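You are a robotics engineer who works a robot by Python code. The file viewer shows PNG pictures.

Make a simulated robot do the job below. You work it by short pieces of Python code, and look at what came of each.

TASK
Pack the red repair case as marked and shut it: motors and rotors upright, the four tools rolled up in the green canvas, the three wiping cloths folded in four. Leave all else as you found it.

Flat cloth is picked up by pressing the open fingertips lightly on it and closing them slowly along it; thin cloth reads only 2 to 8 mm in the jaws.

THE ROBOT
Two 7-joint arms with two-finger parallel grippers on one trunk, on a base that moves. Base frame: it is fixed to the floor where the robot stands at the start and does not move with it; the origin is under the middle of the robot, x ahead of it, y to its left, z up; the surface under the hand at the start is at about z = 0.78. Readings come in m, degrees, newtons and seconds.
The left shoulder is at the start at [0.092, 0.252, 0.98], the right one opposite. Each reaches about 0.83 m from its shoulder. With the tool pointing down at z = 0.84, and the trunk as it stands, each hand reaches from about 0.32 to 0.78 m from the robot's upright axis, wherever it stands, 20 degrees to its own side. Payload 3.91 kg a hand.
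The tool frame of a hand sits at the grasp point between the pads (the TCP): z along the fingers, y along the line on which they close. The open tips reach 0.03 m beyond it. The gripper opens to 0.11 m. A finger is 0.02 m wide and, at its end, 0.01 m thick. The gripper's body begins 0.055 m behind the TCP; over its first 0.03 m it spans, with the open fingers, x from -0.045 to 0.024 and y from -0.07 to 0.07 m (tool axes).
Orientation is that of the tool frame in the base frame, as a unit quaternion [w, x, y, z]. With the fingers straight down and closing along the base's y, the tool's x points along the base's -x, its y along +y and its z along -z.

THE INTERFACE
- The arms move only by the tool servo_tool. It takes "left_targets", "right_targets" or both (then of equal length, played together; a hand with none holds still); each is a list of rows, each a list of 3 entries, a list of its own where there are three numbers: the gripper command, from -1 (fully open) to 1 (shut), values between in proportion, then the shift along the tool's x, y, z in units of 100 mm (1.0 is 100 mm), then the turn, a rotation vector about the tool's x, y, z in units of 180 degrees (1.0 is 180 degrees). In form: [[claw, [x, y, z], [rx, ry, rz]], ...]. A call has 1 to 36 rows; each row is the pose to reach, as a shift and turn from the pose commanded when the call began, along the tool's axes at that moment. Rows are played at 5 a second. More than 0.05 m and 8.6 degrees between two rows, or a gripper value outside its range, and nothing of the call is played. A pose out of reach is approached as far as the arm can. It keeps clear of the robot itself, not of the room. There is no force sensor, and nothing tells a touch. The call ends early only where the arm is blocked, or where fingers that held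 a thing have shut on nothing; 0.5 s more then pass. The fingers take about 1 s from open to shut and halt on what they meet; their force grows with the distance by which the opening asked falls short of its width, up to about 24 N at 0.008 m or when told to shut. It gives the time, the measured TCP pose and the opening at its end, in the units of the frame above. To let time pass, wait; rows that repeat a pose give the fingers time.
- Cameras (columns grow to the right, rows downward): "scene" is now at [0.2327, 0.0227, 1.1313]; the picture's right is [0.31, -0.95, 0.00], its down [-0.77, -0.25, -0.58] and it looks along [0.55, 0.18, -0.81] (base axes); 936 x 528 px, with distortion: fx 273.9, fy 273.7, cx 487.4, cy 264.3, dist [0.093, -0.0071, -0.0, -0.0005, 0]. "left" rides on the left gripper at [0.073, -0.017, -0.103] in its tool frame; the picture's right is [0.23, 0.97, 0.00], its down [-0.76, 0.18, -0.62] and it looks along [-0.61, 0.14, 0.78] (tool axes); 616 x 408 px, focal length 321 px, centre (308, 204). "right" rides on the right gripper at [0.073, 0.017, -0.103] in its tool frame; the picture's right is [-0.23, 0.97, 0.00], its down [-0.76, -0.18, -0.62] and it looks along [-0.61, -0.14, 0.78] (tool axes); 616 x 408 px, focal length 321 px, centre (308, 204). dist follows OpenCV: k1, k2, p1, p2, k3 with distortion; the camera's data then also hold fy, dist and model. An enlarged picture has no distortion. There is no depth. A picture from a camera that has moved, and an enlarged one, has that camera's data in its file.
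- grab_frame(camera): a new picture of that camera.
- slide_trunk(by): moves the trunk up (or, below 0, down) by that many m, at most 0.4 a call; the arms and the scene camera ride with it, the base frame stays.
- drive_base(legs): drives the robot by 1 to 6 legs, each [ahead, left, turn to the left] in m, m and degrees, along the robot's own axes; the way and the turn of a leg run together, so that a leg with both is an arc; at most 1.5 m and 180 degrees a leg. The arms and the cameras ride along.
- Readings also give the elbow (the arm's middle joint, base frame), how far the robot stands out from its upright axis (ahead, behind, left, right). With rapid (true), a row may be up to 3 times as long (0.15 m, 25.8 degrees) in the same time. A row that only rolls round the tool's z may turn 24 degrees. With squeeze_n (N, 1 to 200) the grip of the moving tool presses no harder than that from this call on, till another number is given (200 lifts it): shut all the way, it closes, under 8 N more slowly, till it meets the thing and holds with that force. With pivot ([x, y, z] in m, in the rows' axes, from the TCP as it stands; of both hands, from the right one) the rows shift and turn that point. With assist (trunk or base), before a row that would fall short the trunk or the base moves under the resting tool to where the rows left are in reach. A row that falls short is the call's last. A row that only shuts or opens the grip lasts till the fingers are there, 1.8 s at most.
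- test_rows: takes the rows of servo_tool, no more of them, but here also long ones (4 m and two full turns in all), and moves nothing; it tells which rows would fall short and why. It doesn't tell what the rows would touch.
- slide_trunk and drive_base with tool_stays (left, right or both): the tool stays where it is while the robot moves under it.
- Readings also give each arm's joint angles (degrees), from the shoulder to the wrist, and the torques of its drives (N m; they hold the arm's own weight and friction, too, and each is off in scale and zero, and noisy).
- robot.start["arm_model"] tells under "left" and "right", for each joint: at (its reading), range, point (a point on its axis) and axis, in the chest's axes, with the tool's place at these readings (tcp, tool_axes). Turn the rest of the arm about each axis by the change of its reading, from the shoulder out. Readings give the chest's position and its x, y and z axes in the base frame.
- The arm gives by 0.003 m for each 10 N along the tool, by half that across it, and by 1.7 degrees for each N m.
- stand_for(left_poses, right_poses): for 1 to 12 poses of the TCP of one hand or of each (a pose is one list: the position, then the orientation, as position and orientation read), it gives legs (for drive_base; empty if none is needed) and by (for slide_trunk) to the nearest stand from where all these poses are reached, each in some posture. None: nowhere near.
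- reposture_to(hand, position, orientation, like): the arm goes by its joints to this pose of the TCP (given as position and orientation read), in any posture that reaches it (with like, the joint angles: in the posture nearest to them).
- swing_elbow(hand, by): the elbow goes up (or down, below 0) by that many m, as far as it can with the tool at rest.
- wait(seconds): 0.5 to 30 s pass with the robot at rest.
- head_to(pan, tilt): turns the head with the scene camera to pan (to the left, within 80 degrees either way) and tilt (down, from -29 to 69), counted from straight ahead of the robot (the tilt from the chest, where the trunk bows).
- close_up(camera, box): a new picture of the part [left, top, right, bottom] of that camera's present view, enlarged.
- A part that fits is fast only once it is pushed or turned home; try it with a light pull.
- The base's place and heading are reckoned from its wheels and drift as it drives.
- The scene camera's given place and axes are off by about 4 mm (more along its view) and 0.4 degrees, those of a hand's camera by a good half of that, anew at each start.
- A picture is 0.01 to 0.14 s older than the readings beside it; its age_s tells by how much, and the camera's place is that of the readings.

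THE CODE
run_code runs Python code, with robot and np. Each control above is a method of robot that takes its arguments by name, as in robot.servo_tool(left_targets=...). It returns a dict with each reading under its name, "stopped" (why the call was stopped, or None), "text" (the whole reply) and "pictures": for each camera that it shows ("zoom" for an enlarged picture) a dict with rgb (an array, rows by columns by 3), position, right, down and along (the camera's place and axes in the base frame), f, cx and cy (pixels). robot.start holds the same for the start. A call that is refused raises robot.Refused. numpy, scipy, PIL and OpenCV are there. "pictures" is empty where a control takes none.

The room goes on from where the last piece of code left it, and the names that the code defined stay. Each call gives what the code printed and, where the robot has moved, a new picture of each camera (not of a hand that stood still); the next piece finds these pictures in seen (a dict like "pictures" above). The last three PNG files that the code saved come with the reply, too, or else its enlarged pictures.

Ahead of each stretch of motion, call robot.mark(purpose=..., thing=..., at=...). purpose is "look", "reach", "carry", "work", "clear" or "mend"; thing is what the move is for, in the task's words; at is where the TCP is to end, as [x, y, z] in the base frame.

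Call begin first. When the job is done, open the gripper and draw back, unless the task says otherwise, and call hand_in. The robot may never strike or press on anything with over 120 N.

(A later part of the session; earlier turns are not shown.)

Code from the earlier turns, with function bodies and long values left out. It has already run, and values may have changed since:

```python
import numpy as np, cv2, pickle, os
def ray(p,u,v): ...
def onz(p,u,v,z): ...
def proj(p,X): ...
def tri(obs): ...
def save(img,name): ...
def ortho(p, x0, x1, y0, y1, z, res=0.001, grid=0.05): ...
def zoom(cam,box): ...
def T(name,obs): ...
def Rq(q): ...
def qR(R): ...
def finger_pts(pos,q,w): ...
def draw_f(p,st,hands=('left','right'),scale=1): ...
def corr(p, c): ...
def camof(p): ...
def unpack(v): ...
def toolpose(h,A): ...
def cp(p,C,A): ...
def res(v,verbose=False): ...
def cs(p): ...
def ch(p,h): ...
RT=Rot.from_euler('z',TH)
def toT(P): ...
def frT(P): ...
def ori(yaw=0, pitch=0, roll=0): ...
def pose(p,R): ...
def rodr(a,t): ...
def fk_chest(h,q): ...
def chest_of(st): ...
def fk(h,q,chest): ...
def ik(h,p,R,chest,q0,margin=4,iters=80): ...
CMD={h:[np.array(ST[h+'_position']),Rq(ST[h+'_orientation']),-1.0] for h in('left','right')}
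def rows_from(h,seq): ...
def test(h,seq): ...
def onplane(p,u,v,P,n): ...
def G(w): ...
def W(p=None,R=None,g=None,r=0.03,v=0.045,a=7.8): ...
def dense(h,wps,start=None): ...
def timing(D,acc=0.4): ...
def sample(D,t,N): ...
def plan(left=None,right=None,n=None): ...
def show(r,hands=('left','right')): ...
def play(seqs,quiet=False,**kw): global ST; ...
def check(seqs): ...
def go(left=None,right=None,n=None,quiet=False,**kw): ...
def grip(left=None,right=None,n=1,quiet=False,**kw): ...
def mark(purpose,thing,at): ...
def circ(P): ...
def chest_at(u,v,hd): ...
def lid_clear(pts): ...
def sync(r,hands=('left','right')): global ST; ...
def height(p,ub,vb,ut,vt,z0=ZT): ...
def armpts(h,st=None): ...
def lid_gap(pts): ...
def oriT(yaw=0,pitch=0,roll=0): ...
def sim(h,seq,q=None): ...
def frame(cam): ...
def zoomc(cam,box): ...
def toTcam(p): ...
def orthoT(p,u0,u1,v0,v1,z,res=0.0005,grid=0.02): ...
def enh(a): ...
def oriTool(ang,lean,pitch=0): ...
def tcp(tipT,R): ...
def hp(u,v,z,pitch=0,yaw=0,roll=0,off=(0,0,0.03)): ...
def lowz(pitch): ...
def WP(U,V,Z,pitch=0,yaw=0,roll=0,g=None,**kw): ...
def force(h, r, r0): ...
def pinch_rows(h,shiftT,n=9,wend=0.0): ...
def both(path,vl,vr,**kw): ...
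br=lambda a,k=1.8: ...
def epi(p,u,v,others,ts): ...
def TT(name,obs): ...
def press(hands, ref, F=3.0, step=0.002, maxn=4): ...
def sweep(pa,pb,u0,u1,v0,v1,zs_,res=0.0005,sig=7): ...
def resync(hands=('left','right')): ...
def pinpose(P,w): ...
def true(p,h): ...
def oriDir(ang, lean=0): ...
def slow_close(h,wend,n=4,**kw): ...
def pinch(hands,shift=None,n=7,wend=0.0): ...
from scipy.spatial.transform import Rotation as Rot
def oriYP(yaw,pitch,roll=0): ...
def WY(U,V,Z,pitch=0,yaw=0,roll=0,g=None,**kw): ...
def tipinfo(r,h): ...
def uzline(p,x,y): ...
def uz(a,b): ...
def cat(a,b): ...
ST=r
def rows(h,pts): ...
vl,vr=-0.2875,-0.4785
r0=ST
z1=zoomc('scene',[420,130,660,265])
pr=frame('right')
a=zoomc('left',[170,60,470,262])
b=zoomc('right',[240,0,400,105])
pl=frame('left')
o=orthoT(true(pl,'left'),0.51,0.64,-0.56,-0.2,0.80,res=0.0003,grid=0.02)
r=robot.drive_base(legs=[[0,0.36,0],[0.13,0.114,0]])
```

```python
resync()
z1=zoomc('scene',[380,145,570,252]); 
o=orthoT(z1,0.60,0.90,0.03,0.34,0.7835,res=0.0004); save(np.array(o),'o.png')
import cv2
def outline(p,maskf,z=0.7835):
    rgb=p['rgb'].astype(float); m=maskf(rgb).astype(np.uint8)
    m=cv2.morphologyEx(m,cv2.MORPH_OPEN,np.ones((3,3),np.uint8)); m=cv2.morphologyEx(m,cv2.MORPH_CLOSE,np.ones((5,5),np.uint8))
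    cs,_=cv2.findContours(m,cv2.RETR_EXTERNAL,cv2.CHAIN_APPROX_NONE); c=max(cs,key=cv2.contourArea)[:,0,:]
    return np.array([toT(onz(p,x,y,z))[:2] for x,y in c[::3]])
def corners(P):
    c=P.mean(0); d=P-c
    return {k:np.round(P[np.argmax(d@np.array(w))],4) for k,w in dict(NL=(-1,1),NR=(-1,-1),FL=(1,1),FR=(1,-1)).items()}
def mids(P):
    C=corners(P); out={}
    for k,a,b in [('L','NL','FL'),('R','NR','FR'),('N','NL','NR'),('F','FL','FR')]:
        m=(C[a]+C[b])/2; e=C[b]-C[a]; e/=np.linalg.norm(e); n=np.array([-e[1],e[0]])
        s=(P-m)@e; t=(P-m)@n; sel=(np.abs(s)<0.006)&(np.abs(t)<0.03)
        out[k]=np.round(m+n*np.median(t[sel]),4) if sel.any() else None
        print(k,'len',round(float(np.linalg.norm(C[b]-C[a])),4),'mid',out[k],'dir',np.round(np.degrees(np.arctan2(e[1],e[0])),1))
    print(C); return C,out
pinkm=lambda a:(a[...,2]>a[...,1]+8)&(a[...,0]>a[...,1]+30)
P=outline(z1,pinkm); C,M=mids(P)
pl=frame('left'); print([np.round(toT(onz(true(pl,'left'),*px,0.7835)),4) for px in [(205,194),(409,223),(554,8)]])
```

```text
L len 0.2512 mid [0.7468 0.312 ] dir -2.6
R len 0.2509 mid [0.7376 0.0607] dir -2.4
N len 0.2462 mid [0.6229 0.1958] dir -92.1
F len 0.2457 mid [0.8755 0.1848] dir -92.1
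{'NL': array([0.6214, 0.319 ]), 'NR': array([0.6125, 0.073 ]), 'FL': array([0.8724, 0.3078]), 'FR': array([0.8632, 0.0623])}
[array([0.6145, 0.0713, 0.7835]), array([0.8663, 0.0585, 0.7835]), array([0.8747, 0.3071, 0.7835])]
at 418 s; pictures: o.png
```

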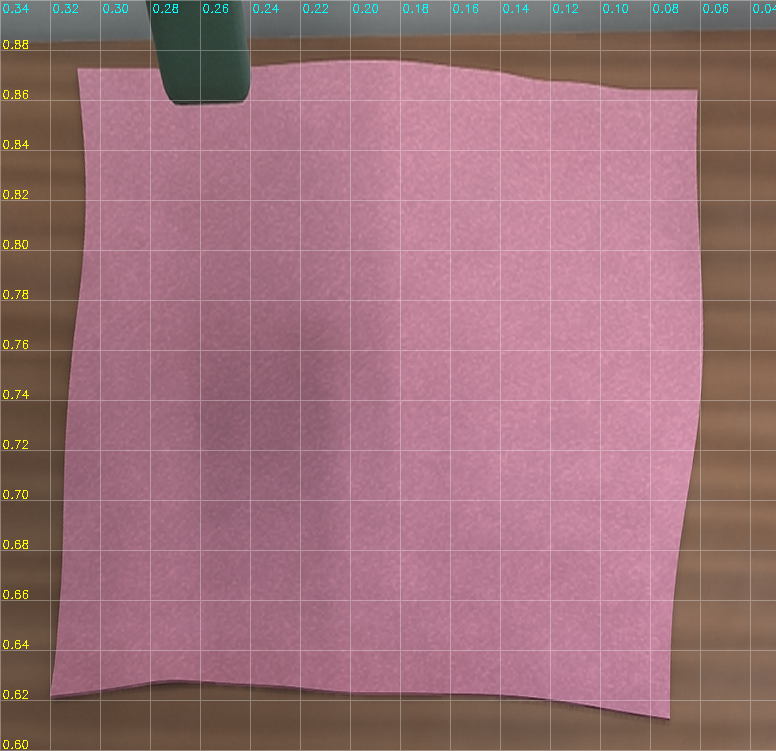

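```python
def rotT(ax,deg): return RT*Rot.from_euler(ax,deg,degrees=True)*RT.inv()
def R1(h,pitch=0,psi=0,lean=15): return rotT('z',psi)*rotT('y',-pitch)*rotT('x',-lean if h=='left' else lean)*oriT(-90,0,0)
def R2(lean,roll=0,psi=0): return rotT('z',psi)*rotT('x',roll)*rotT('y',-lean)*oriT(0,0,0)
def WR(U,V,Z,R,g=None,**kw): return W(frT([U,V,Z])-R.apply([0,0,0.03]),R,g,**kw)
psi=-2.3; A=np.array([0.7475,0.2915]); B=np.array([0.7395,0.075])
Lw=[WR(0.735,0.285,0.85,R1('left',2,psi,12),g=G(0.038)),WR(*A,0.81,R1('left',0,psi))]
Rw=[WR(0.728,0.065,0.85,R1('right',2,psi,12),g=G(0.038)),WR(*B,0.813,R1('right',0,psi))]
s=plan(Lw+[WR(*A,0.783,R1('left',0,psi)),WR(A[0]-0.02,A[1],0.93,R1('left',0,psi))],Rw+[WR(*B,0.786,R1('right',0,psi)),WR(B[0]-0.02,B[1],0.93,R1('right',0,psi))]); print(check(s))
for h in s:
    o=sim(h,s[h]); print(h,np.round(o[-1][0]),min(round(lid_gap(x[2]),3) for x in o))
r=go(Lw,Rw)
pl=frame('left'); pr=frame('right')
o=orthoT(pl,0.61,0.89,0.20,0.36,0.7825,res=0.0004,grid=0.02); a=np.array(o)
o=orthoT(pr,0.61,0.89,0.02,0.18,0.7845,res=0.0004,grid=0.02); save(cat(a,np.array(o)),'a.png')
```

```text
every row is in reach
left [142.  17. -88.  51. 110. -96. -56.] 0.388
right [146.  17. -96.  56. -64.  90. -47.] 0.097
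t 420.2 stopped: None
left pos [0.7264 0.347  0.8393] T [0.7475 0.2989 0.8393] err mm [-0.3 -0.4  0.3] deg [-0.2 -0.1  0. ] w 0.0365 q [131.0, 17.8, -90.4, 51.9, 105.5, -85.1, -58.6] elbow [0.4441, 0.5251, 1.0041]
right pos [0.7333 0.1158 0.8417] T [0.7393 0.0677 0.8417] err mm [ 0.1  0.5 -0.3] deg [-0.1  0.1  0.3] w 0.039 q [134.9, 17.0, -97.9, 56.1, -69.2, 80.1, -50.1] elbow [0.4891, -0.1189, 1.0218]
at 420 s; pictures: scene, right, left, a.png
```

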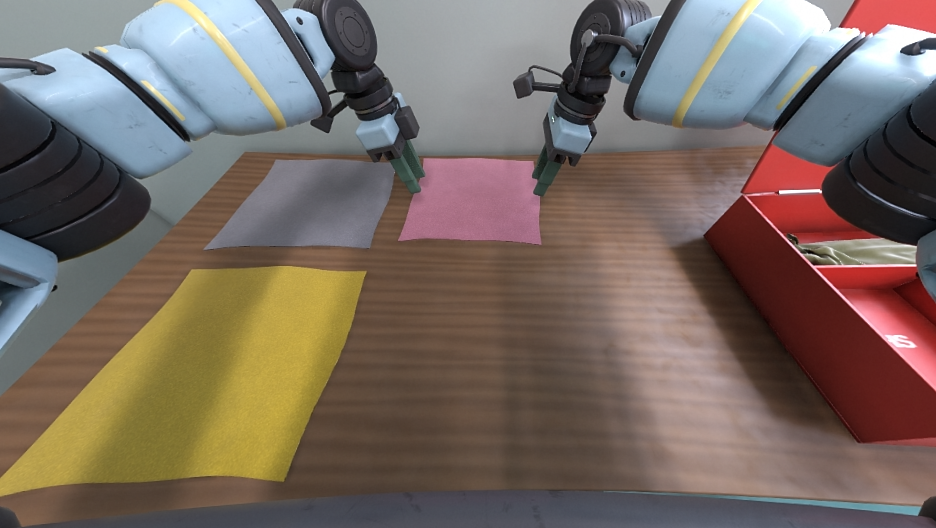

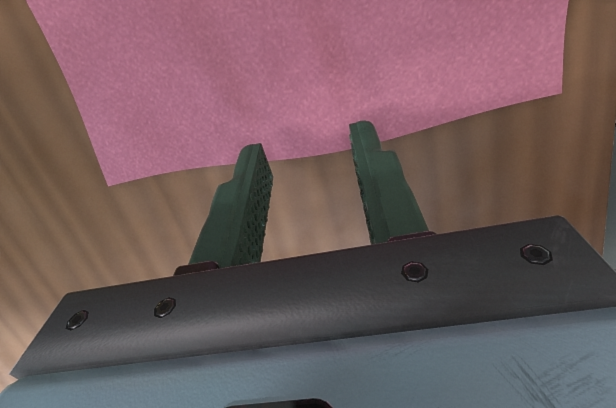

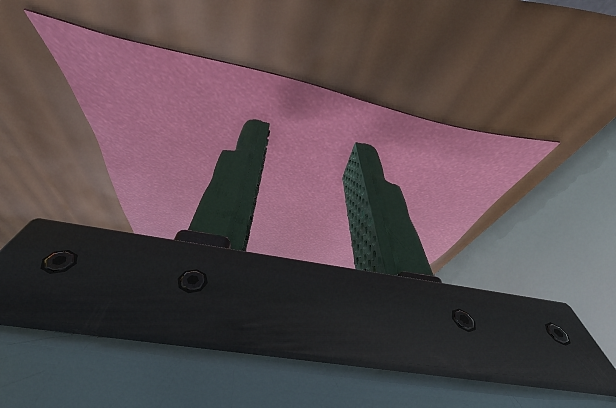

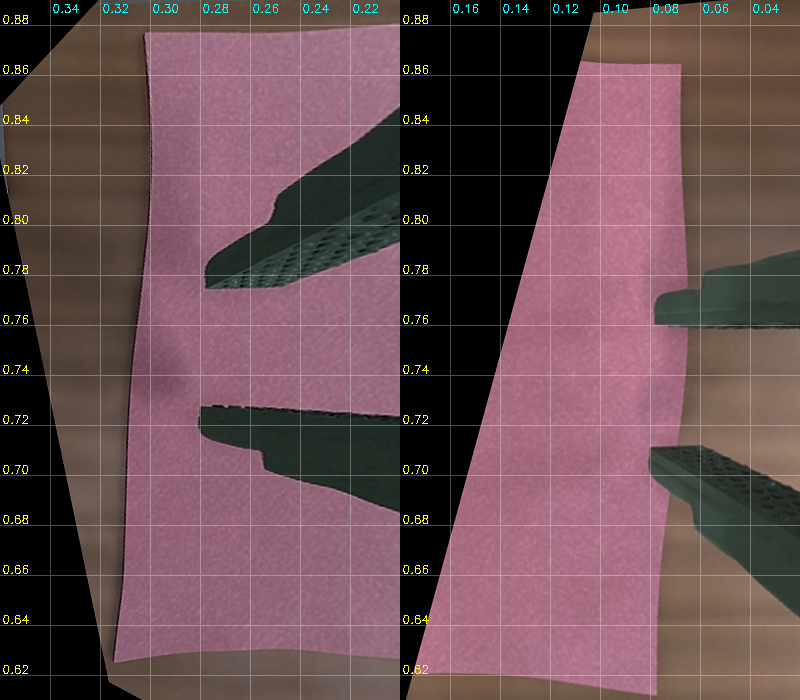

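```python
A=np.array([0.751,0.2915]); B=np.array([0.738,0.083])
r0=go([WR(*A,0.7905,R1('left',0,psi),v=0.02)],[WR(*B,0.7935,R1('right',0,psi),v=0.02)])
r=go([WR(*A,0.7845,R1('left',0,psi),v=0.02)],[WR(*B,0.7875,R1('right',0,psi),v=0.02)],quiet=True)
for h in('left','right'): print(h,force(h,r,r0))
r=press(['left','right'],r0,F=3.0)
```

```text
t 421.2 stopped: None
left pos [0.7302 0.3475 0.8198] T [0.7513 0.2991 0.8198] err mm [ 0.  -0.1  0.3] deg [-0.2 -0.2  0.1] w 0.0365 q [129.1, 17.2, -90.3, 50.7, 104.4, -83.8, -59.7] elbow [0.4461, 0.5218, 0.993]
right pos [0.7306 0.1236 0.8229] T [0.7371 0.0757 0.8229] err mm [-0.6  0.4  0.4] deg [-0.2 -0.1  0.2] w 0.039 q [133.3, 16.5, -98.3, 57.0, -70.2, 78.1, -49.1] elbow [0.4901, -0.116, 1.0129]
left [-0.2  0.2 -1.7]
right [-1.4 -0.4 -0.2]
left F [-0.1 -0.  -4.1] err z 1.9 cmd tip [0.751  0.2915 0.7838]
right F [-1.6 -0.1 -2.8] err z 2.8 cmd tip [0.738  0.083  0.7855]
at 423 s; pictures: scene, right, left
```

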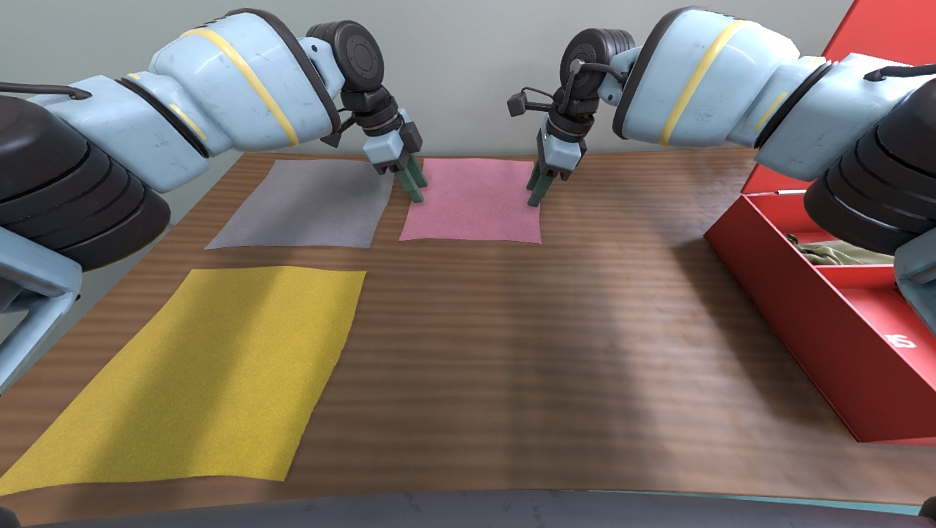

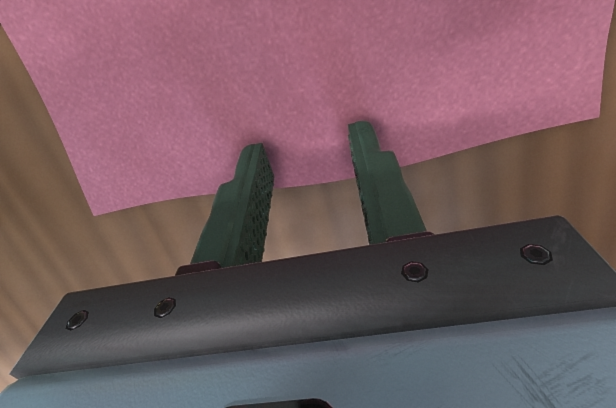

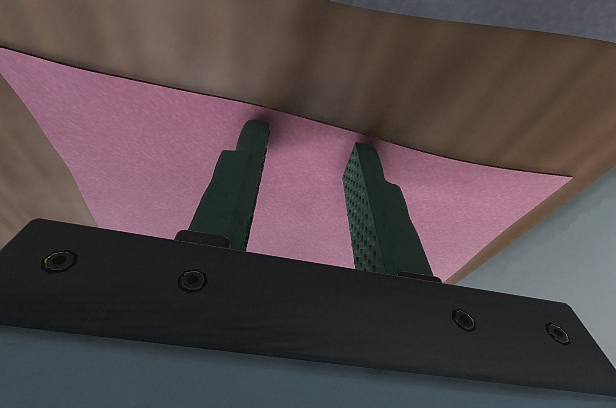

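```python
mark('work','pink wiping cloth',frT([0.72,0.187,0.96]))
r=grip(left=1,right=1,squeeze_n=7)
z1=zoomc('scene',[380,145,570,252]); save(z1['rgb'],'z1.png')
```

```text
t 425.2 stopped: None
left pos [0.7298 0.3472 0.8147] T [0.7509 0.2989 0.8147] err mm [-0.4 -0.4  1.9] deg [-0.1 -0.2 -0.2] w 0.0025 q [128.5, 17.1, -90.1, 50.6, 103.9, -83.5, -59.8] elbow [0.4459, 0.521, 0.9901]
right pos [0.7307 0.1235 0.8173] T [0.7372 0.0756 0.8173] err mm [-0.5  0.3  2.8] deg [ 0.4 -0.3  0.3] w 0.0029 q [132.6, 16.9, -98.2, 57.4, -70.5, 77.2, -49.2] elbow [0.4899, -0.119, 1.0092]
at 425 s; pictures: scene, right, left, z1.png
```

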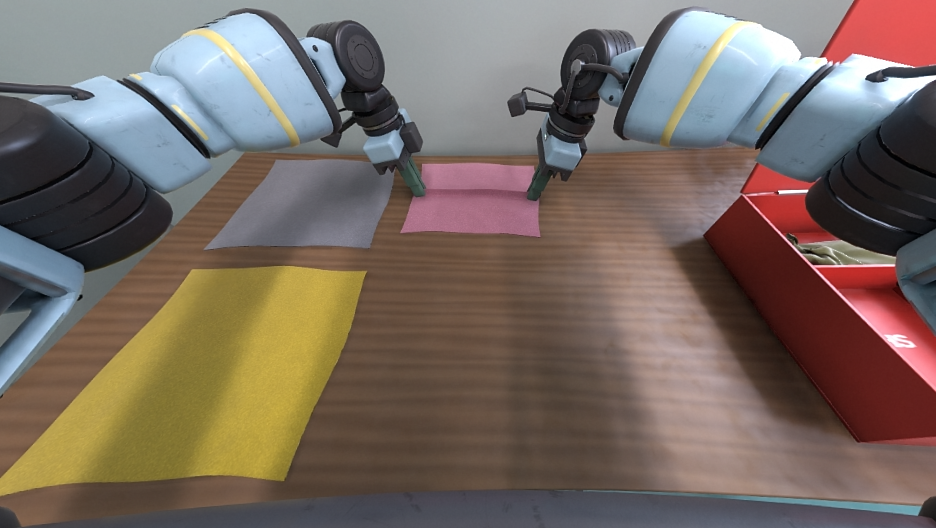

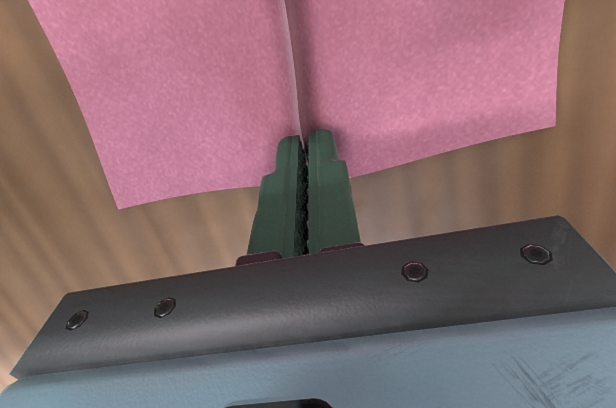

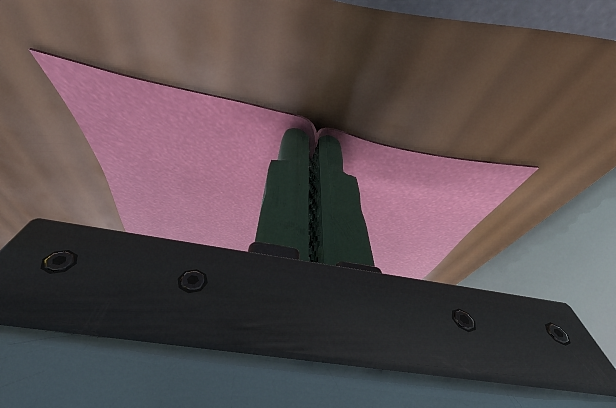

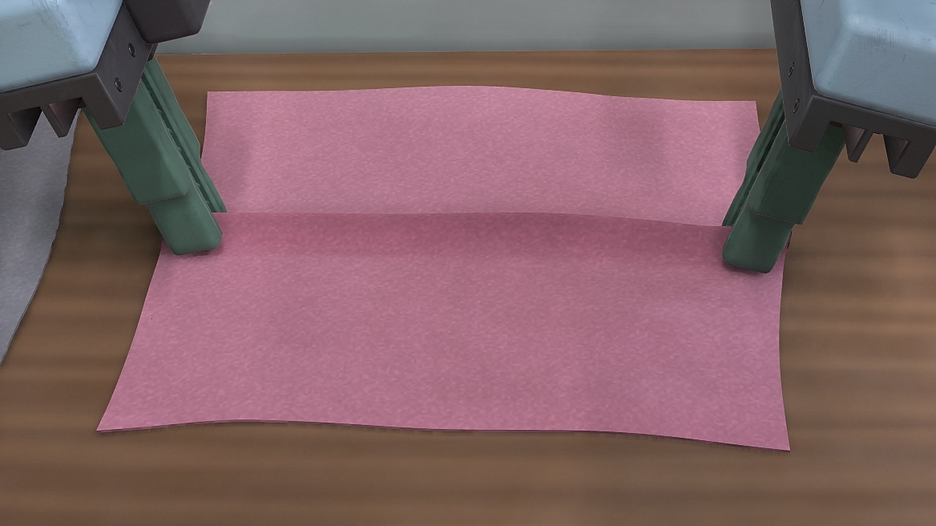

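```python
c0=(A+B)/2; hv=(A-B)/2
def pair1(u,v,z,pitch,ps_=0,**kw):
    d=Rot.from_euler('z',ps_-psi,degrees=True).apply([*hv,0])[:2]
    return WR(u+d[0],v+d[1],z-0.002,R1('left',pitch,ps_),**kw),WR(u-d[0],v-d[1],z,R1('right',pitch,ps_),**kw)
def go2(prs,**kw): return go([p[0] for p in prs],[p[1] for p in prs],**kw)
r=go2([pair1(*c0,0.87,0,psi,v=0.03),pair1(c0[0]-0.035,c0[1],0.925,3,0,v=0.03)])
r=robot.drive_base(legs=[[-0.13,-0.14,0]]); sync(r); print(r['stopped'],r['t'],r['robot x, y, heading'])
print(tipinfo(r,'left'),tipinfo(r,'right'))
```

```text
Traceback (most recent call last):
  File "code173", line 6, in <module>
    r=go2([pair1(*c0,0.87,0,psi,v=0.03),pair1(c0[0]-0.035,c0[1],0.925,3,0,v=0.03)])
           ~~~~~^^^^^^^^^^^^^^^^^^^^^^^
TypeError: pair1() got multiple values for argument 'v'
at 425 s; pictures: none, as the robot has not moved
```

```python
def pair1(U,V,Z,pitch,ps_=0,**kw):
    d=Rot.from_euler('z',ps_-psi,degrees=True).apply([*hv,0])[:2]
    return WR(U+d[0],V+d[1],Z-0.002,R1('left',pitch,ps_),**kw),WR(U-d[0],V-d[1],Z,R1('right',pitch,ps_),**kw)
r=go2([pair1(*c0,0.87,0,psi,v=0.03),pair1(c0[0]-0.035,c0[1],0.925,3,0,v=0.03)])
r=robot.drive_base(legs=[[-0.13,-0.14,0]]); sync(r); print(r['stopped'],r['t'],r['robot x, y, heading'])
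print(tipinfo(r,'left'),tipinfo(r,'right'))
```

```text
t 427.1 stopped: None
left pos [0.6887 0.3449 0.9525] T [0.7097 0.2992 0.9525] err mm [-0.5 -0.2  0.6] deg [ 0.2 -0.  -0.2] w 0.0027 q [140.8, 23.3, -86.5, 64.5, 106.9, -91.4, -47.2] elbow [0.425, 0.5549, 1.0598]
right pos [0.6984 0.121  0.9546] T [0.7048 0.0752 0.9546] err mm [-0.9  0.1  0.7] deg [ 0.1  0.2 -0.2] w 0.0029 q [145.7, 20.1, -95.2, 64.5, -65.9, 86.1, -44.7] elbow [0.4721, -0.1378, 1.0828]
None 429.4 [-0.0697, 0.0224, 4.1]
(0.583 0.152 0.924) p   3 y -90 w0.0027 (0.579 -0.057 0.925) p   3 y -90 w0.0029
at 430 s; pictures: scene, right, left
```

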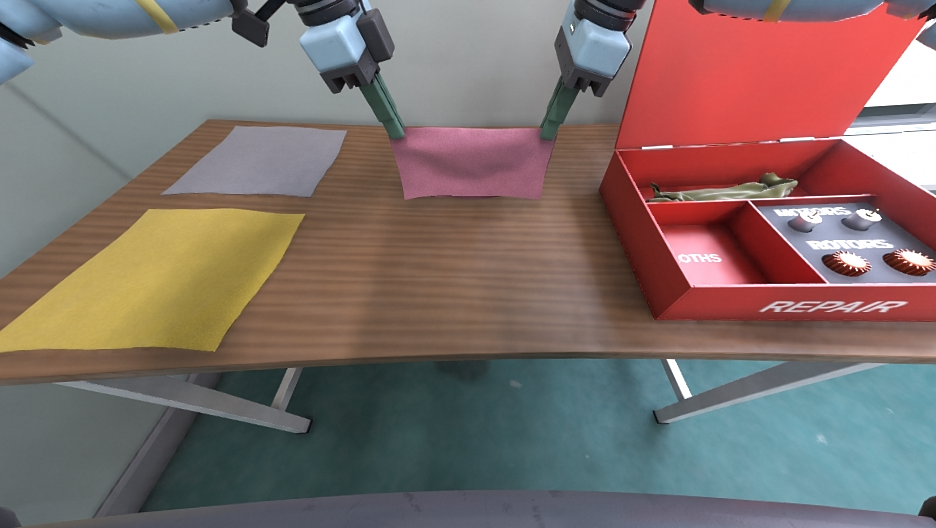

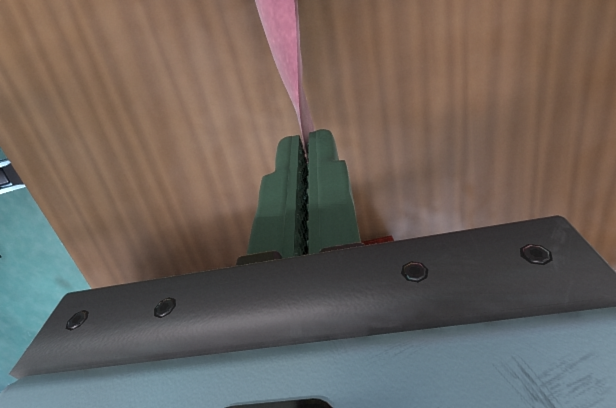

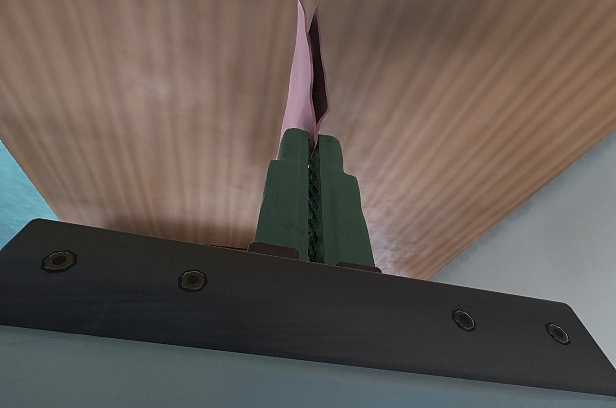

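```python
resync()
def tipT(h): return toT(CMD[h][0]+CMD[h][1].apply([0,0,0.03]))
cl,cr=tipT('left'),tipT('right'); print(cl,cr,np.linalg.norm((cl-cr)[:2]),2*np.linalg.norm(hv))
hv=hv*(np.linalg.norm((cl-cr)[:2])-0.001)/(2*np.linalg.norm(hv))
V=0.047
mark('work','pink wiping cloth',frT([0.42,V,0.82]))
r=go2([pair1(0.562,V,0.897,12,v=0.025),pair1(0.515,V,0.85,28,v=0.025),pair1(0.465,V,0.812,38,v=0.025),pair1(0.44,V,0.797,42,v=0.02)])
z1=zoomc('scene',[350,180,620,332]); save(z1['rgb'],'z1.png')
```

```text
[0.583  0.1519 0.9235] [ 0.5789 -0.0571  0.9255] 0.2090446657969988 0.20890488266194254
t 432.2 stopped: None
left pos [0.4111 0.1859 0.8168] T [0.4224 0.1587 0.8168] err mm [-0.6 -0.1  0.3] deg [-0.1  0.3 -0.1] w 0.0027 q [128.5, 49.1, -97.9, 138.0, 43.1, -70.1, 2.6] elbow [0.229, 0.5291, 0.9839]
right pos [ 0.421  -0.0377  0.8182] T [ 0.4176 -0.0651  0.8182] err mm [-0.6 -0.4 -0.3] deg [ 0.1  0.1 -0.2] w 0.0027 q [140.9, 39.1, -110.4, 137.1, -136.9, 68.2, 16.5] elbow [0.3251, -0.3911, 1.0379]
at 432 s; pictures: scene, right, left, z1.png
```

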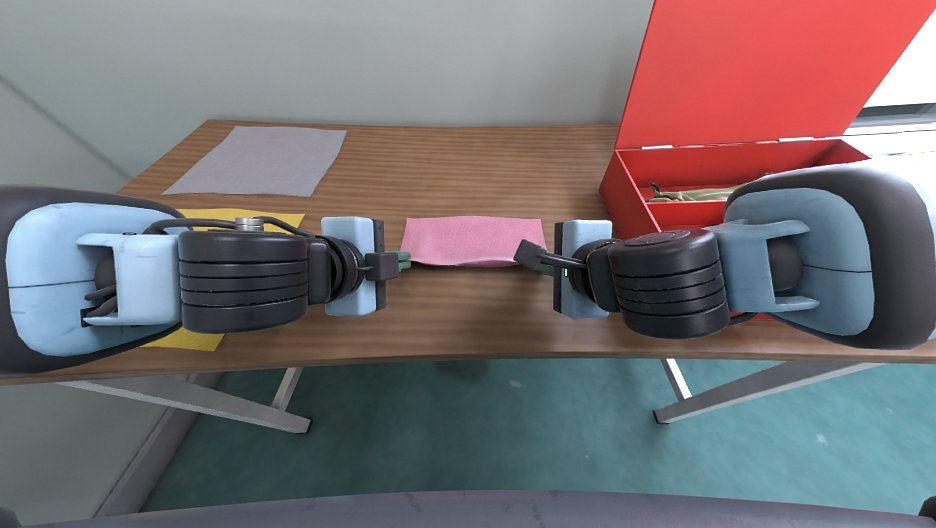

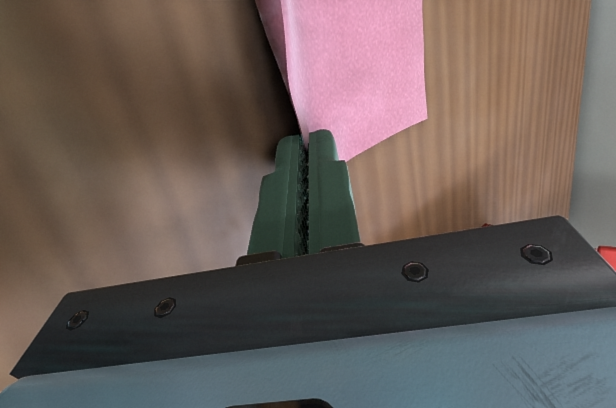

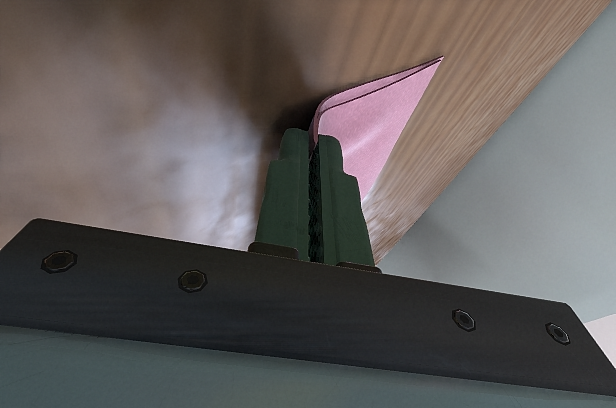

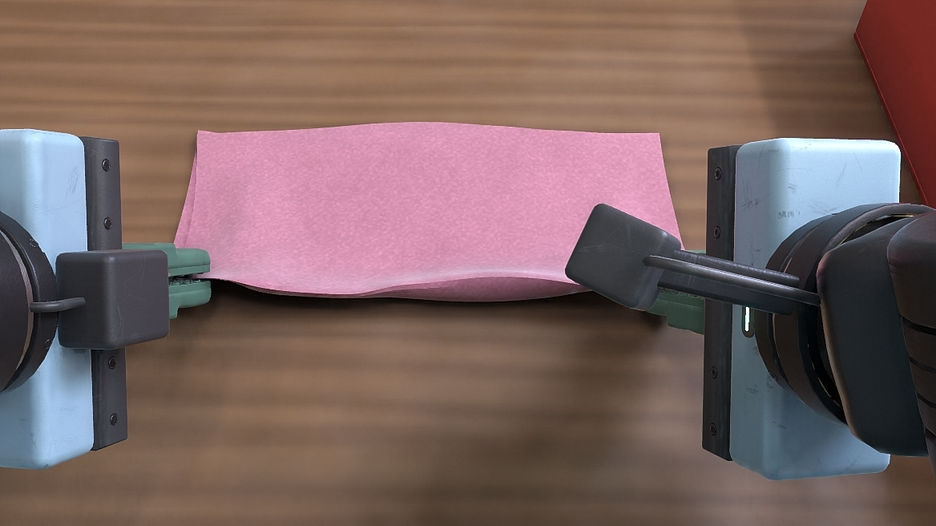

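```python
def rel1(U,V):
    a=pair1(U-0.008,V,0.797,42,g=G(0.02),v=0.004,r=0.001)
    L=[a[0],WR(U-0.028,V+hv[1]+0.022,0.818,R1('left',38,0),g=G(0.03))]
    R_=[a[1],WR(U-0.028,V-hv[1]-0.022,0.82,R1('right',38,0),g=G(0.03))]
    return L,R_
Lw,Rw=rel1(0.44,V)
for lean in (15,20):
    L2=Lw+[WR(0.48,V+0.09,0.85,rotT('z',-45)*R2(0),g=G(0.038)),WR(0.538,V-0.005,0.83,R2(-lean))]
    R2_=Rw+[WR(0.425,V-0.08,0.85,rotT('z',-45)*R2(22),g=G(0.038)),WR(0.445,V,0.832,R2(lean))]
    s=plan(L2+[WR(0.538,V-0.005,0.783,R2(-lean))],R2_+[WR(0.445,V,0.786,R2(lean))]); print(lean,check(s)[:500])
```

```text
15 every row is in reach
20 every row is in reach
at 432 s; pictures: scene
```

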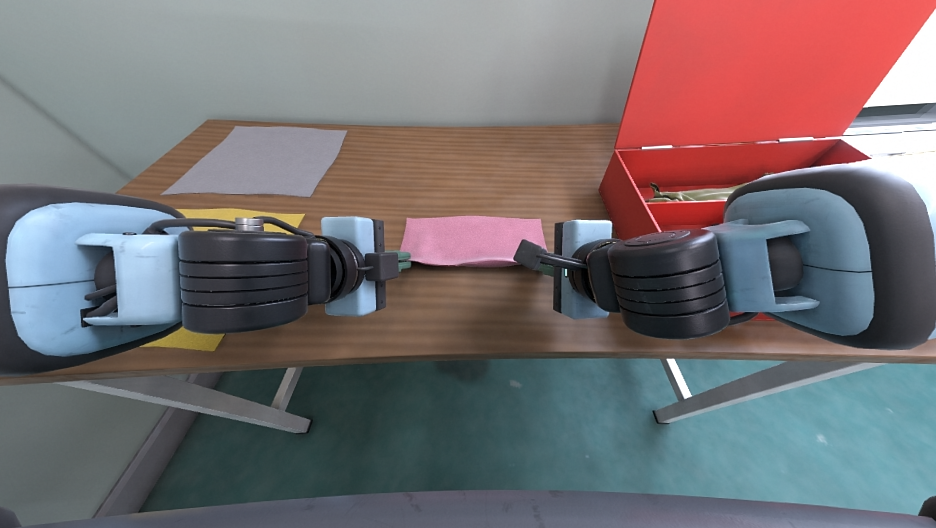

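```python
mark('clear','pink wiping cloth',frT([0.46,V,0.88]))
r=go(Lw+[WR(0.47,V+0.125,0.855,rotT('z',-50)*R2(4))],Rw+[WR(0.42,V-0.115,0.85,rotT('z',-50)*R2(22))],squeeze_n=200)
z1=zoomc('scene',[370,185,590,309]); save(z1['rgb'],'z1.png')
o=orthoT(z1,0.40,0.60,-0.11,0.20,0.785,res=0.0003,grid=0.01); save(np.array(o),'o.png')
```

```text
t 435.0 stopped: None
left pos [0.4561 0.2029 0.8849] T [0.4684 0.1727 0.8849] err mm [-0.2 -0.9 -0. ] deg [-0.1  0.2  0.1] w 0.0298 q [138.9, 35.2, -90.0, 100.4, 100.1, -91.2, 15.3] elbow [0.2761, 0.4668, 1.041]
right pos [ 0.4155 -0.0325  0.878 ] T [ 0.4125 -0.0595  0.878 ] err mm [-0.3 -0.2  0.2] deg [0.1 0.2 0.1] w 0.0298 q [153.8, 18.8, -105.8, 111.3, -82.9, 91.7, -41.9] elbow [0.339, -0.2808, 1.1209]
at 435 s; pictures: scene, right, left, z1.png, o.png
```

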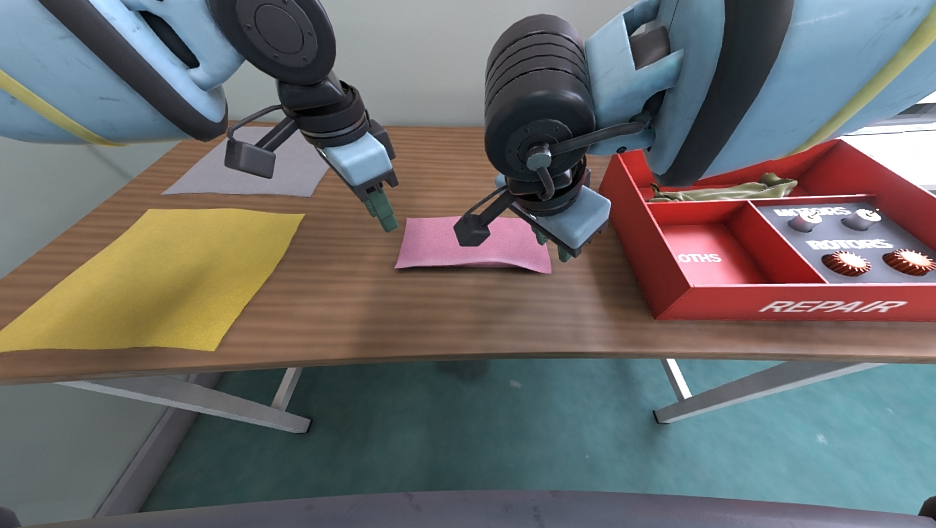

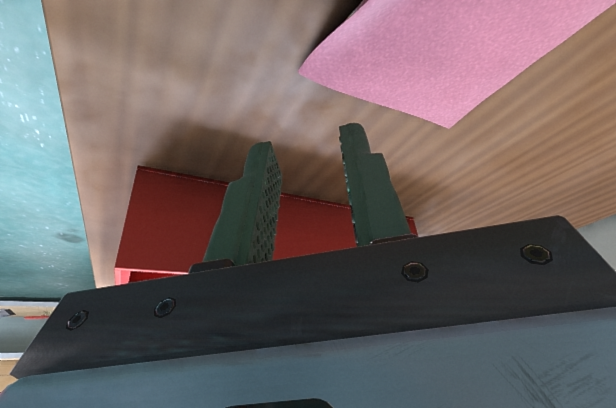

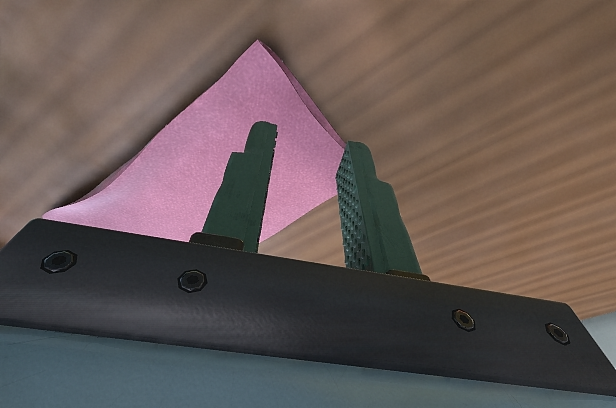

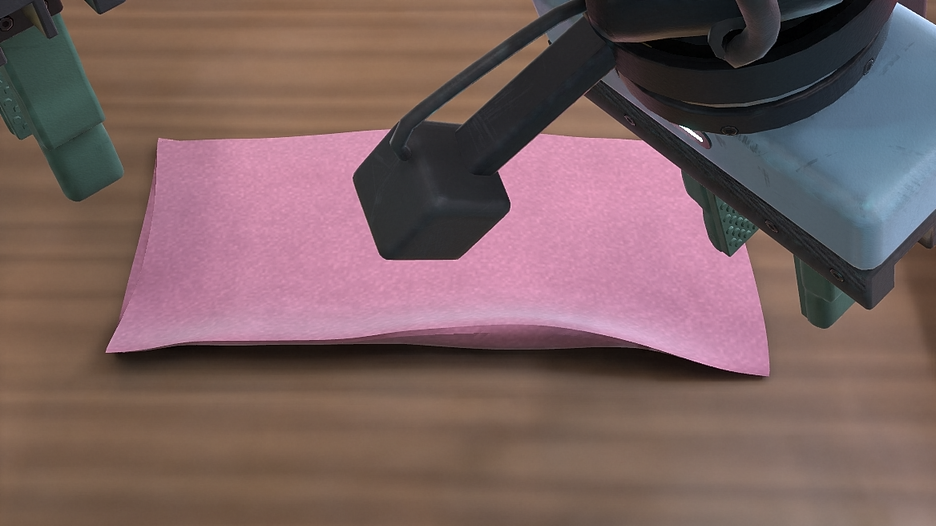

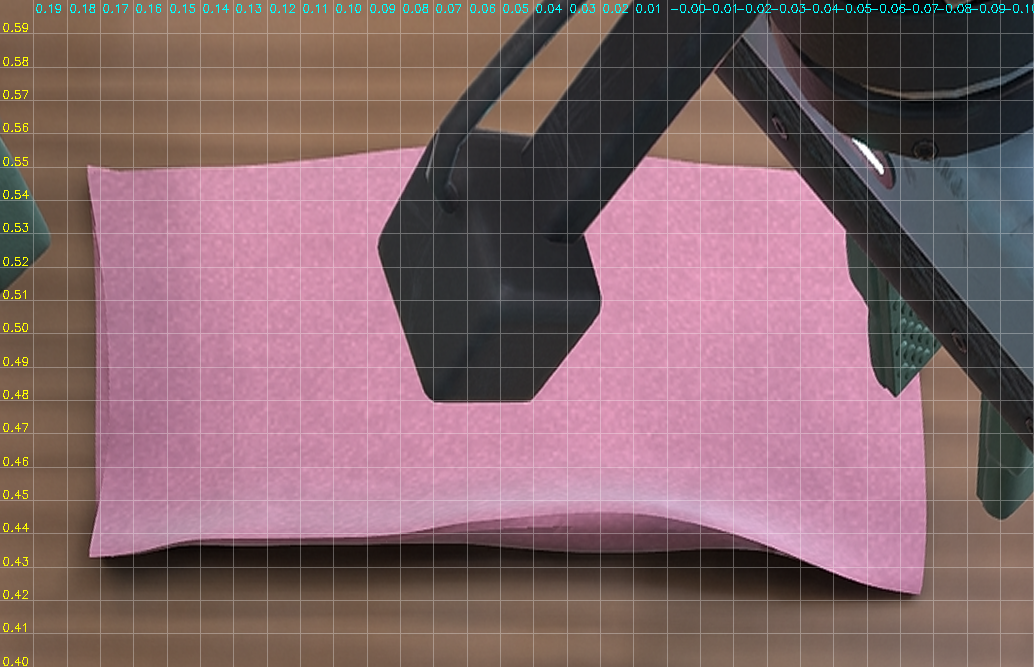

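```python
mark('reach','pink wiping cloth',frT([0.495,0.048,0.815]))
r=go([WR(0.535,0.075,0.838,rotT('z',-12)*R2(-15),g=G(0.04)),WR(0.539,0.0425,0.815,R2(-18))],[WR(0.445,0.02,0.838,rotT('z',-12)*R2(19),g=G(0.04)),WR(0.462,0.048,0.818,R2(18))])
pl=frame('left'); pr=frame('right')
o=orthoT(pl,0.41,0.59,-0.10,0.19,0.7825,res=0.0004,grid=0.02); a=np.array(o)
o=orthoT(pr,0.41,0.59,-0.10,0.19,0.7855,res=0.0004,grid=0.02); save(cat(a,np.array(o)),'a.png')
```

```text
t 437.5 stopped: None
left pos [0.5447 0.0778 0.8428] T [0.5486 0.0421 0.8428] err mm [ 0.4 -0.4 -0.7] deg [0.  0.1 0.2] w 0.0386 q [132.0, -6.8, -93.4, 32.6, 108.0, -106.1, 41.0] elbow [0.3361, 0.2351, 1.0091]
right pos [0.4481 0.0776 0.8462] T [0.4522 0.0482 0.8462] err mm [-0.5  0.2 -0.3] deg [-0.2 -0.2 -0.2] w 0.0399 q [145.0, 10.0, -102.1, 99.7, -92.1, 78.4, -89.7] elbow [0.361, -0.2292, 1.078]
at 437 s; pictures: scene, right, left, a.png
```

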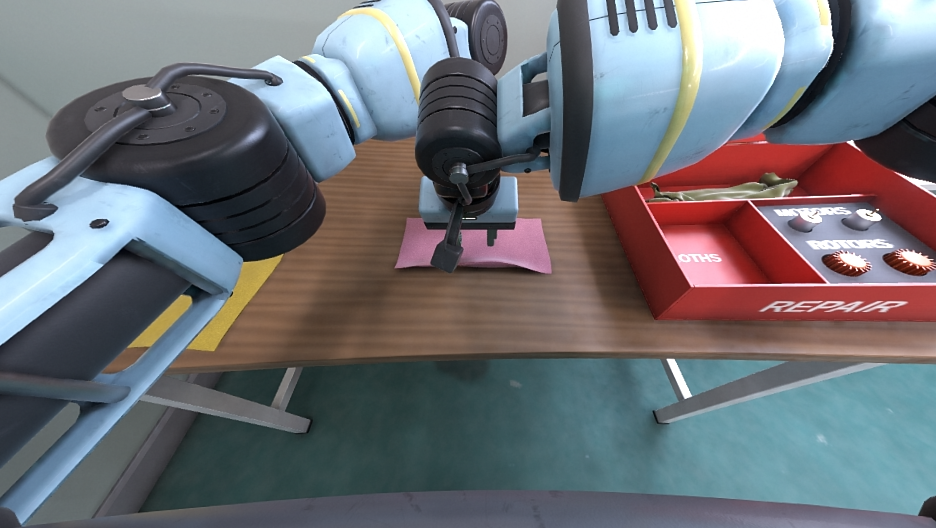

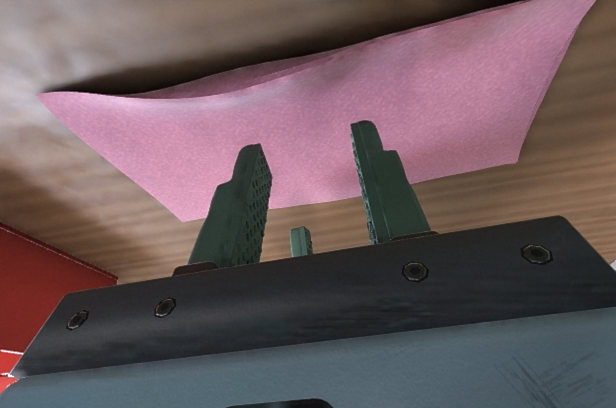

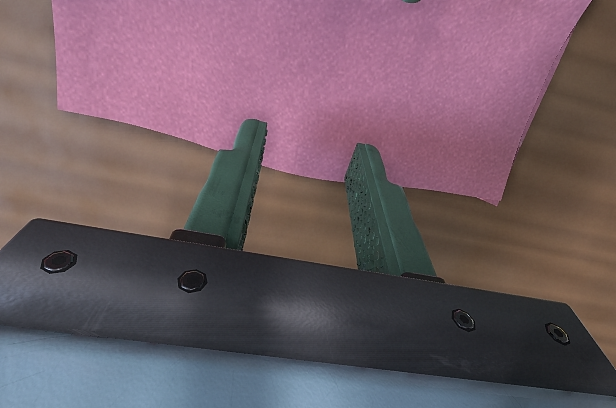

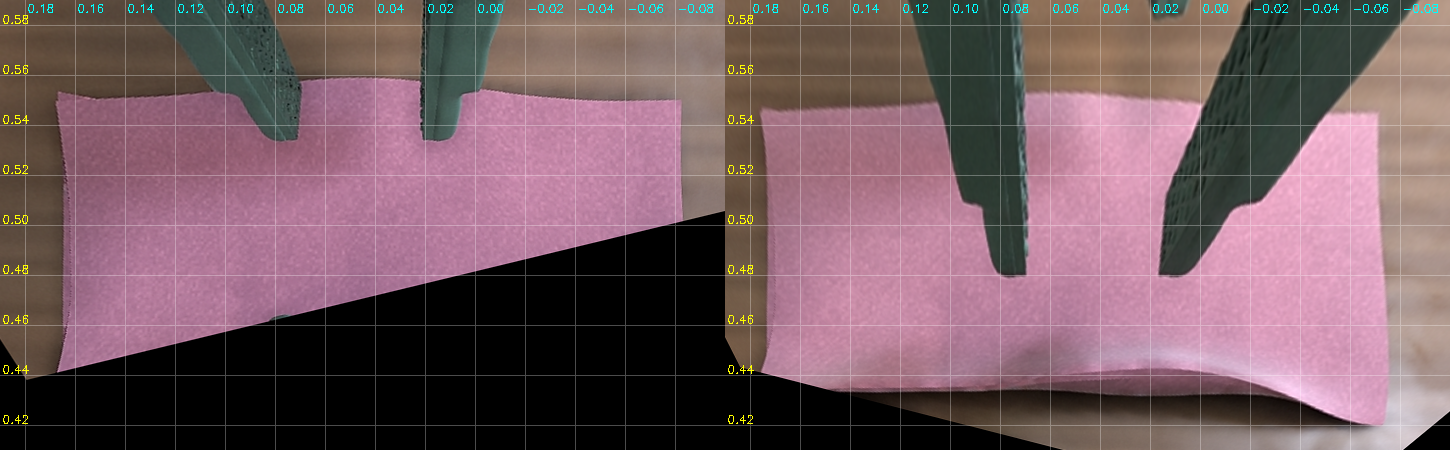

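```python
Fh=np.array([0.528,0.042]); Nh=np.array([0.449,0.0505]); LN=20
r0=go([WR(*Fh,0.796,R2(-LN),v=0.02)],[WR(Nh[0]+0.004,Nh[1],0.799,R2(LN),v=0.02)])
r=go([WR(*Fh,0.7848,R2(-LN),v=0.02)],[WR(*Nh,0.7872,R2(LN),v=0.02)],quiet=True)
for h in('left','right'): print(h,force(h,r,r0),round((r[h+'_position'][2]-CMD[h][0][2])*1000,1))
```

```text
t 438.4 stopped: None
left pos [0.5344 0.0772 0.824 ] T [0.5383 0.0422 0.824 ] err mm [ 0.   0.2 -0.2] deg [ 0.1 -0.2  0.1] w 0.0386 q [130.1, -4.8, -93.5, 37.2, 108.5, -105.1, 43.6] elbow [0.3379, 0.246, 0.9979]
right pos [0.4383 0.0793 0.8267] T [0.4425 0.0505 0.8267] err mm [-0.2  0.  -0.5] deg [-0.1 -0.1 -0. ] w 0.0399 q [144.5, 9.4, -104.4, 102.9, -95.5, 76.4, -85.2] elbow [0.3619, -0.2249, 1.0752]
left [ 0.7  1.2 -5. ] 1.5
right [-1.6 -0.6 -3.6] 1.2
at 440 s; pictures: scene, right, left
```

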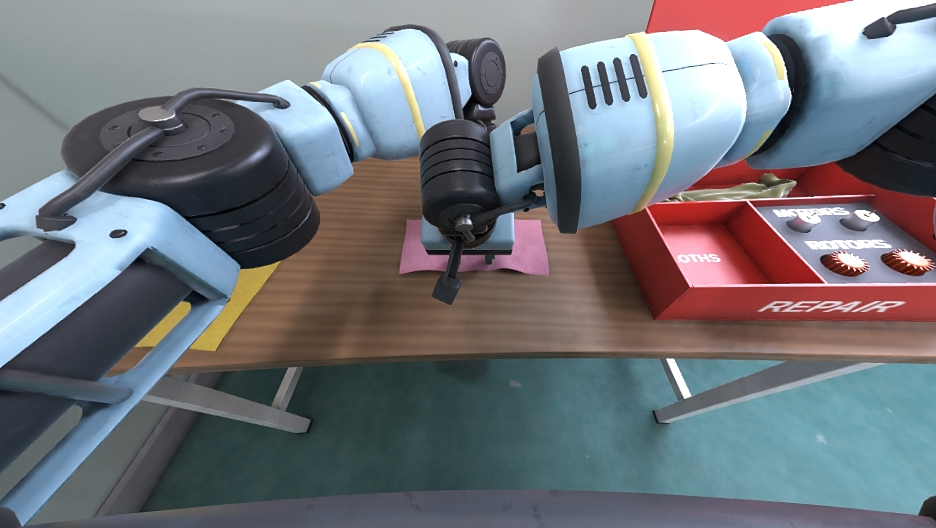

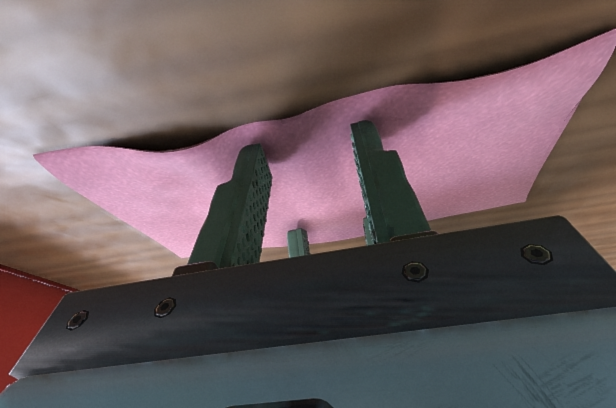

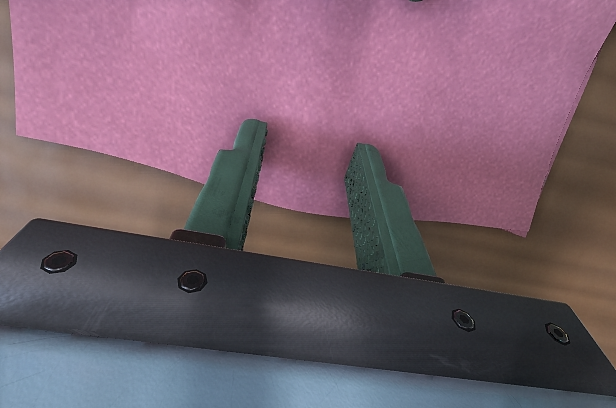

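```python
mark('work','pink wiping cloth',frT([0.49,0.048,0.99]))
r=grip(left=1,right=1,squeeze_n=7)
pl=frame('left'); pr=frame('right'); save(cat(pl['rgb'],pr['rgb']),'a.png')
r=go([WR(*Fh,0.83,R2(-LN),v=0.025)],[WR(*Nh,0.8325,R2(LN),v=0.025)])
```

```text
t 442.8 stopped: None
left pos [0.5341 0.0772 0.8145] T [0.538  0.0422 0.8145] err mm [-0.3  0.2  1.5] deg [-0.  -0.1 -0. ] w 0.0025 q [129.8, -5.0, -96.1, 36.8, 110.4, -103.7, 42.7] elbow [0.3381, 0.245, 0.996]
right pos [0.434  0.0788 0.8159] T [0.4382 0.0503 0.8159] err mm [-0.5 -0.2  0.5] deg [ 0.2 -0.2 -0.1] w 0.0027 q [143.4, 9.4, -105.2, 104.0, -97.3, 75.6, -83.5] elbow [0.3641, -0.225, 1.07]
t 443.9 stopped: None
left pos [0.5341 0.0767 0.858 ] T [0.538  0.0417 0.858 ] err mm [-0.3 -0.3 -0.2] deg [-0.  -0.1 -0. ] w 0.0025 q [133.3, -5.8, -93.6, 35.1, 110.7, -108.0, 42.9] elbow [0.336, 0.24, 1.0172]
right pos [0.4342 0.0788 0.8607] T [0.4384 0.0503 0.8607] err mm [-0.3 -0.2  0. ] deg [ 0.  -0.1 -0. ] w 0.0027 q [146.9, 10.2, -101.3, 103.1, -92.5, 79.0, -86.5] elbow [0.357, -0.23, 1.0909]
at 444 s; pictures: scene, right, left, a.png
```

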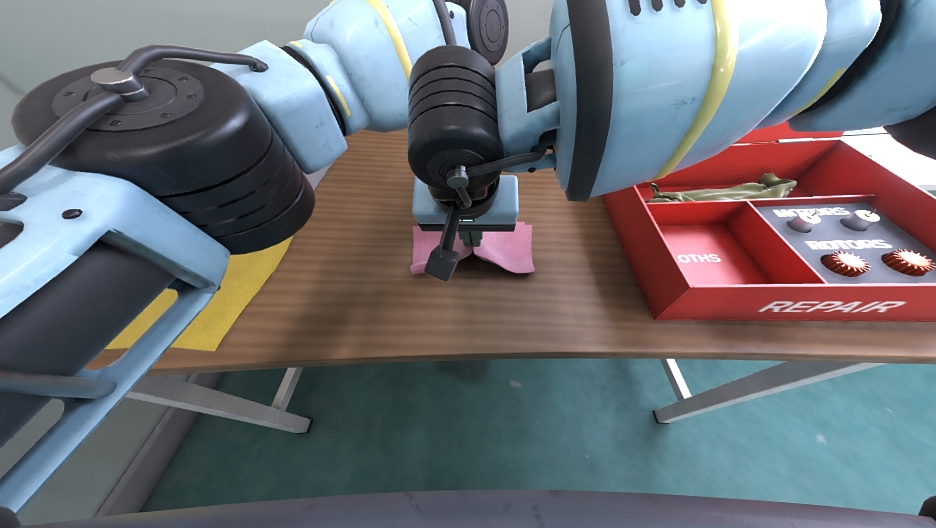

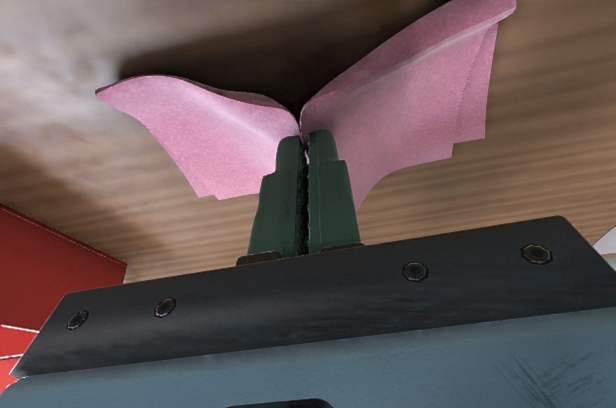

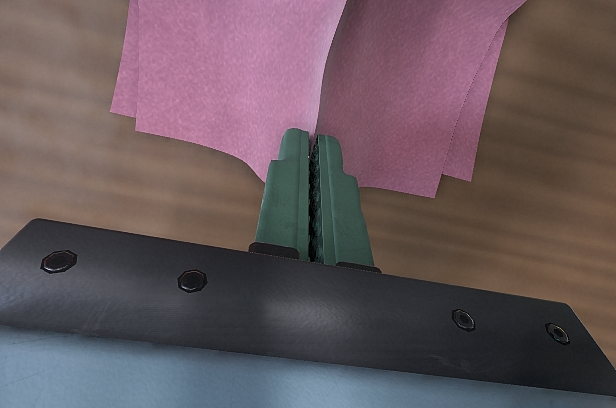

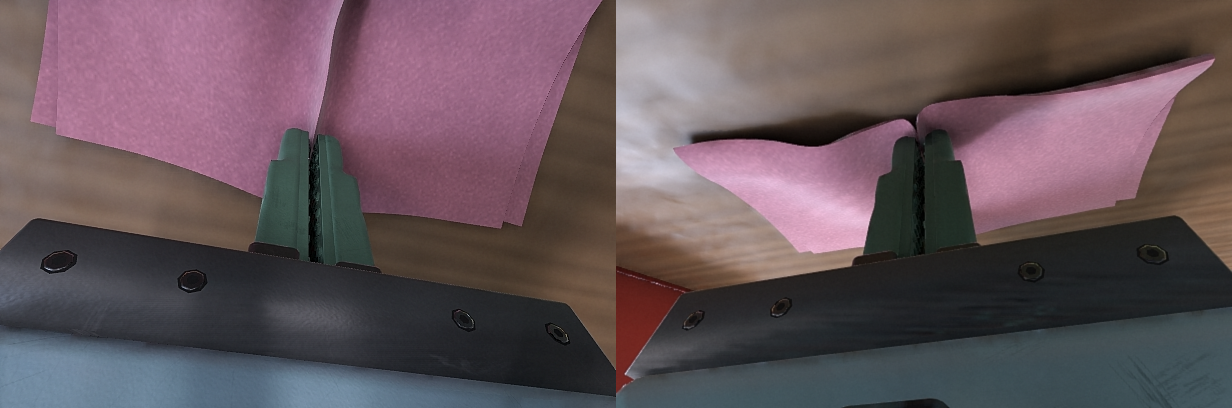

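```python
pl2=frame('left')
for nm,p,pts in [('pinched',pl,[(30,122),(57,135),(502,228),(524,225)]),('lifted',pl2,[(109,111),(135,131),(434,198),(472,181)])]:
    print(nm,[np.round(toT(onz(p,*q,0.7825))[:2],3) for q in pts])
save(br(zoomc('right',[220,70,400,190])['rgb'],1.6),'z.png')
```

```text
pinched [array([ 0.54 , -0.075]), array([ 0.543, -0.065]), array([0.547, 0.153]), array([0.543, 0.164])]
lifted [array([ 0.535, -0.065]), array([ 0.543, -0.051]), array([0.547, 0.134]), array([0.531, 0.155])]
at 444 s; pictures: z.png
```

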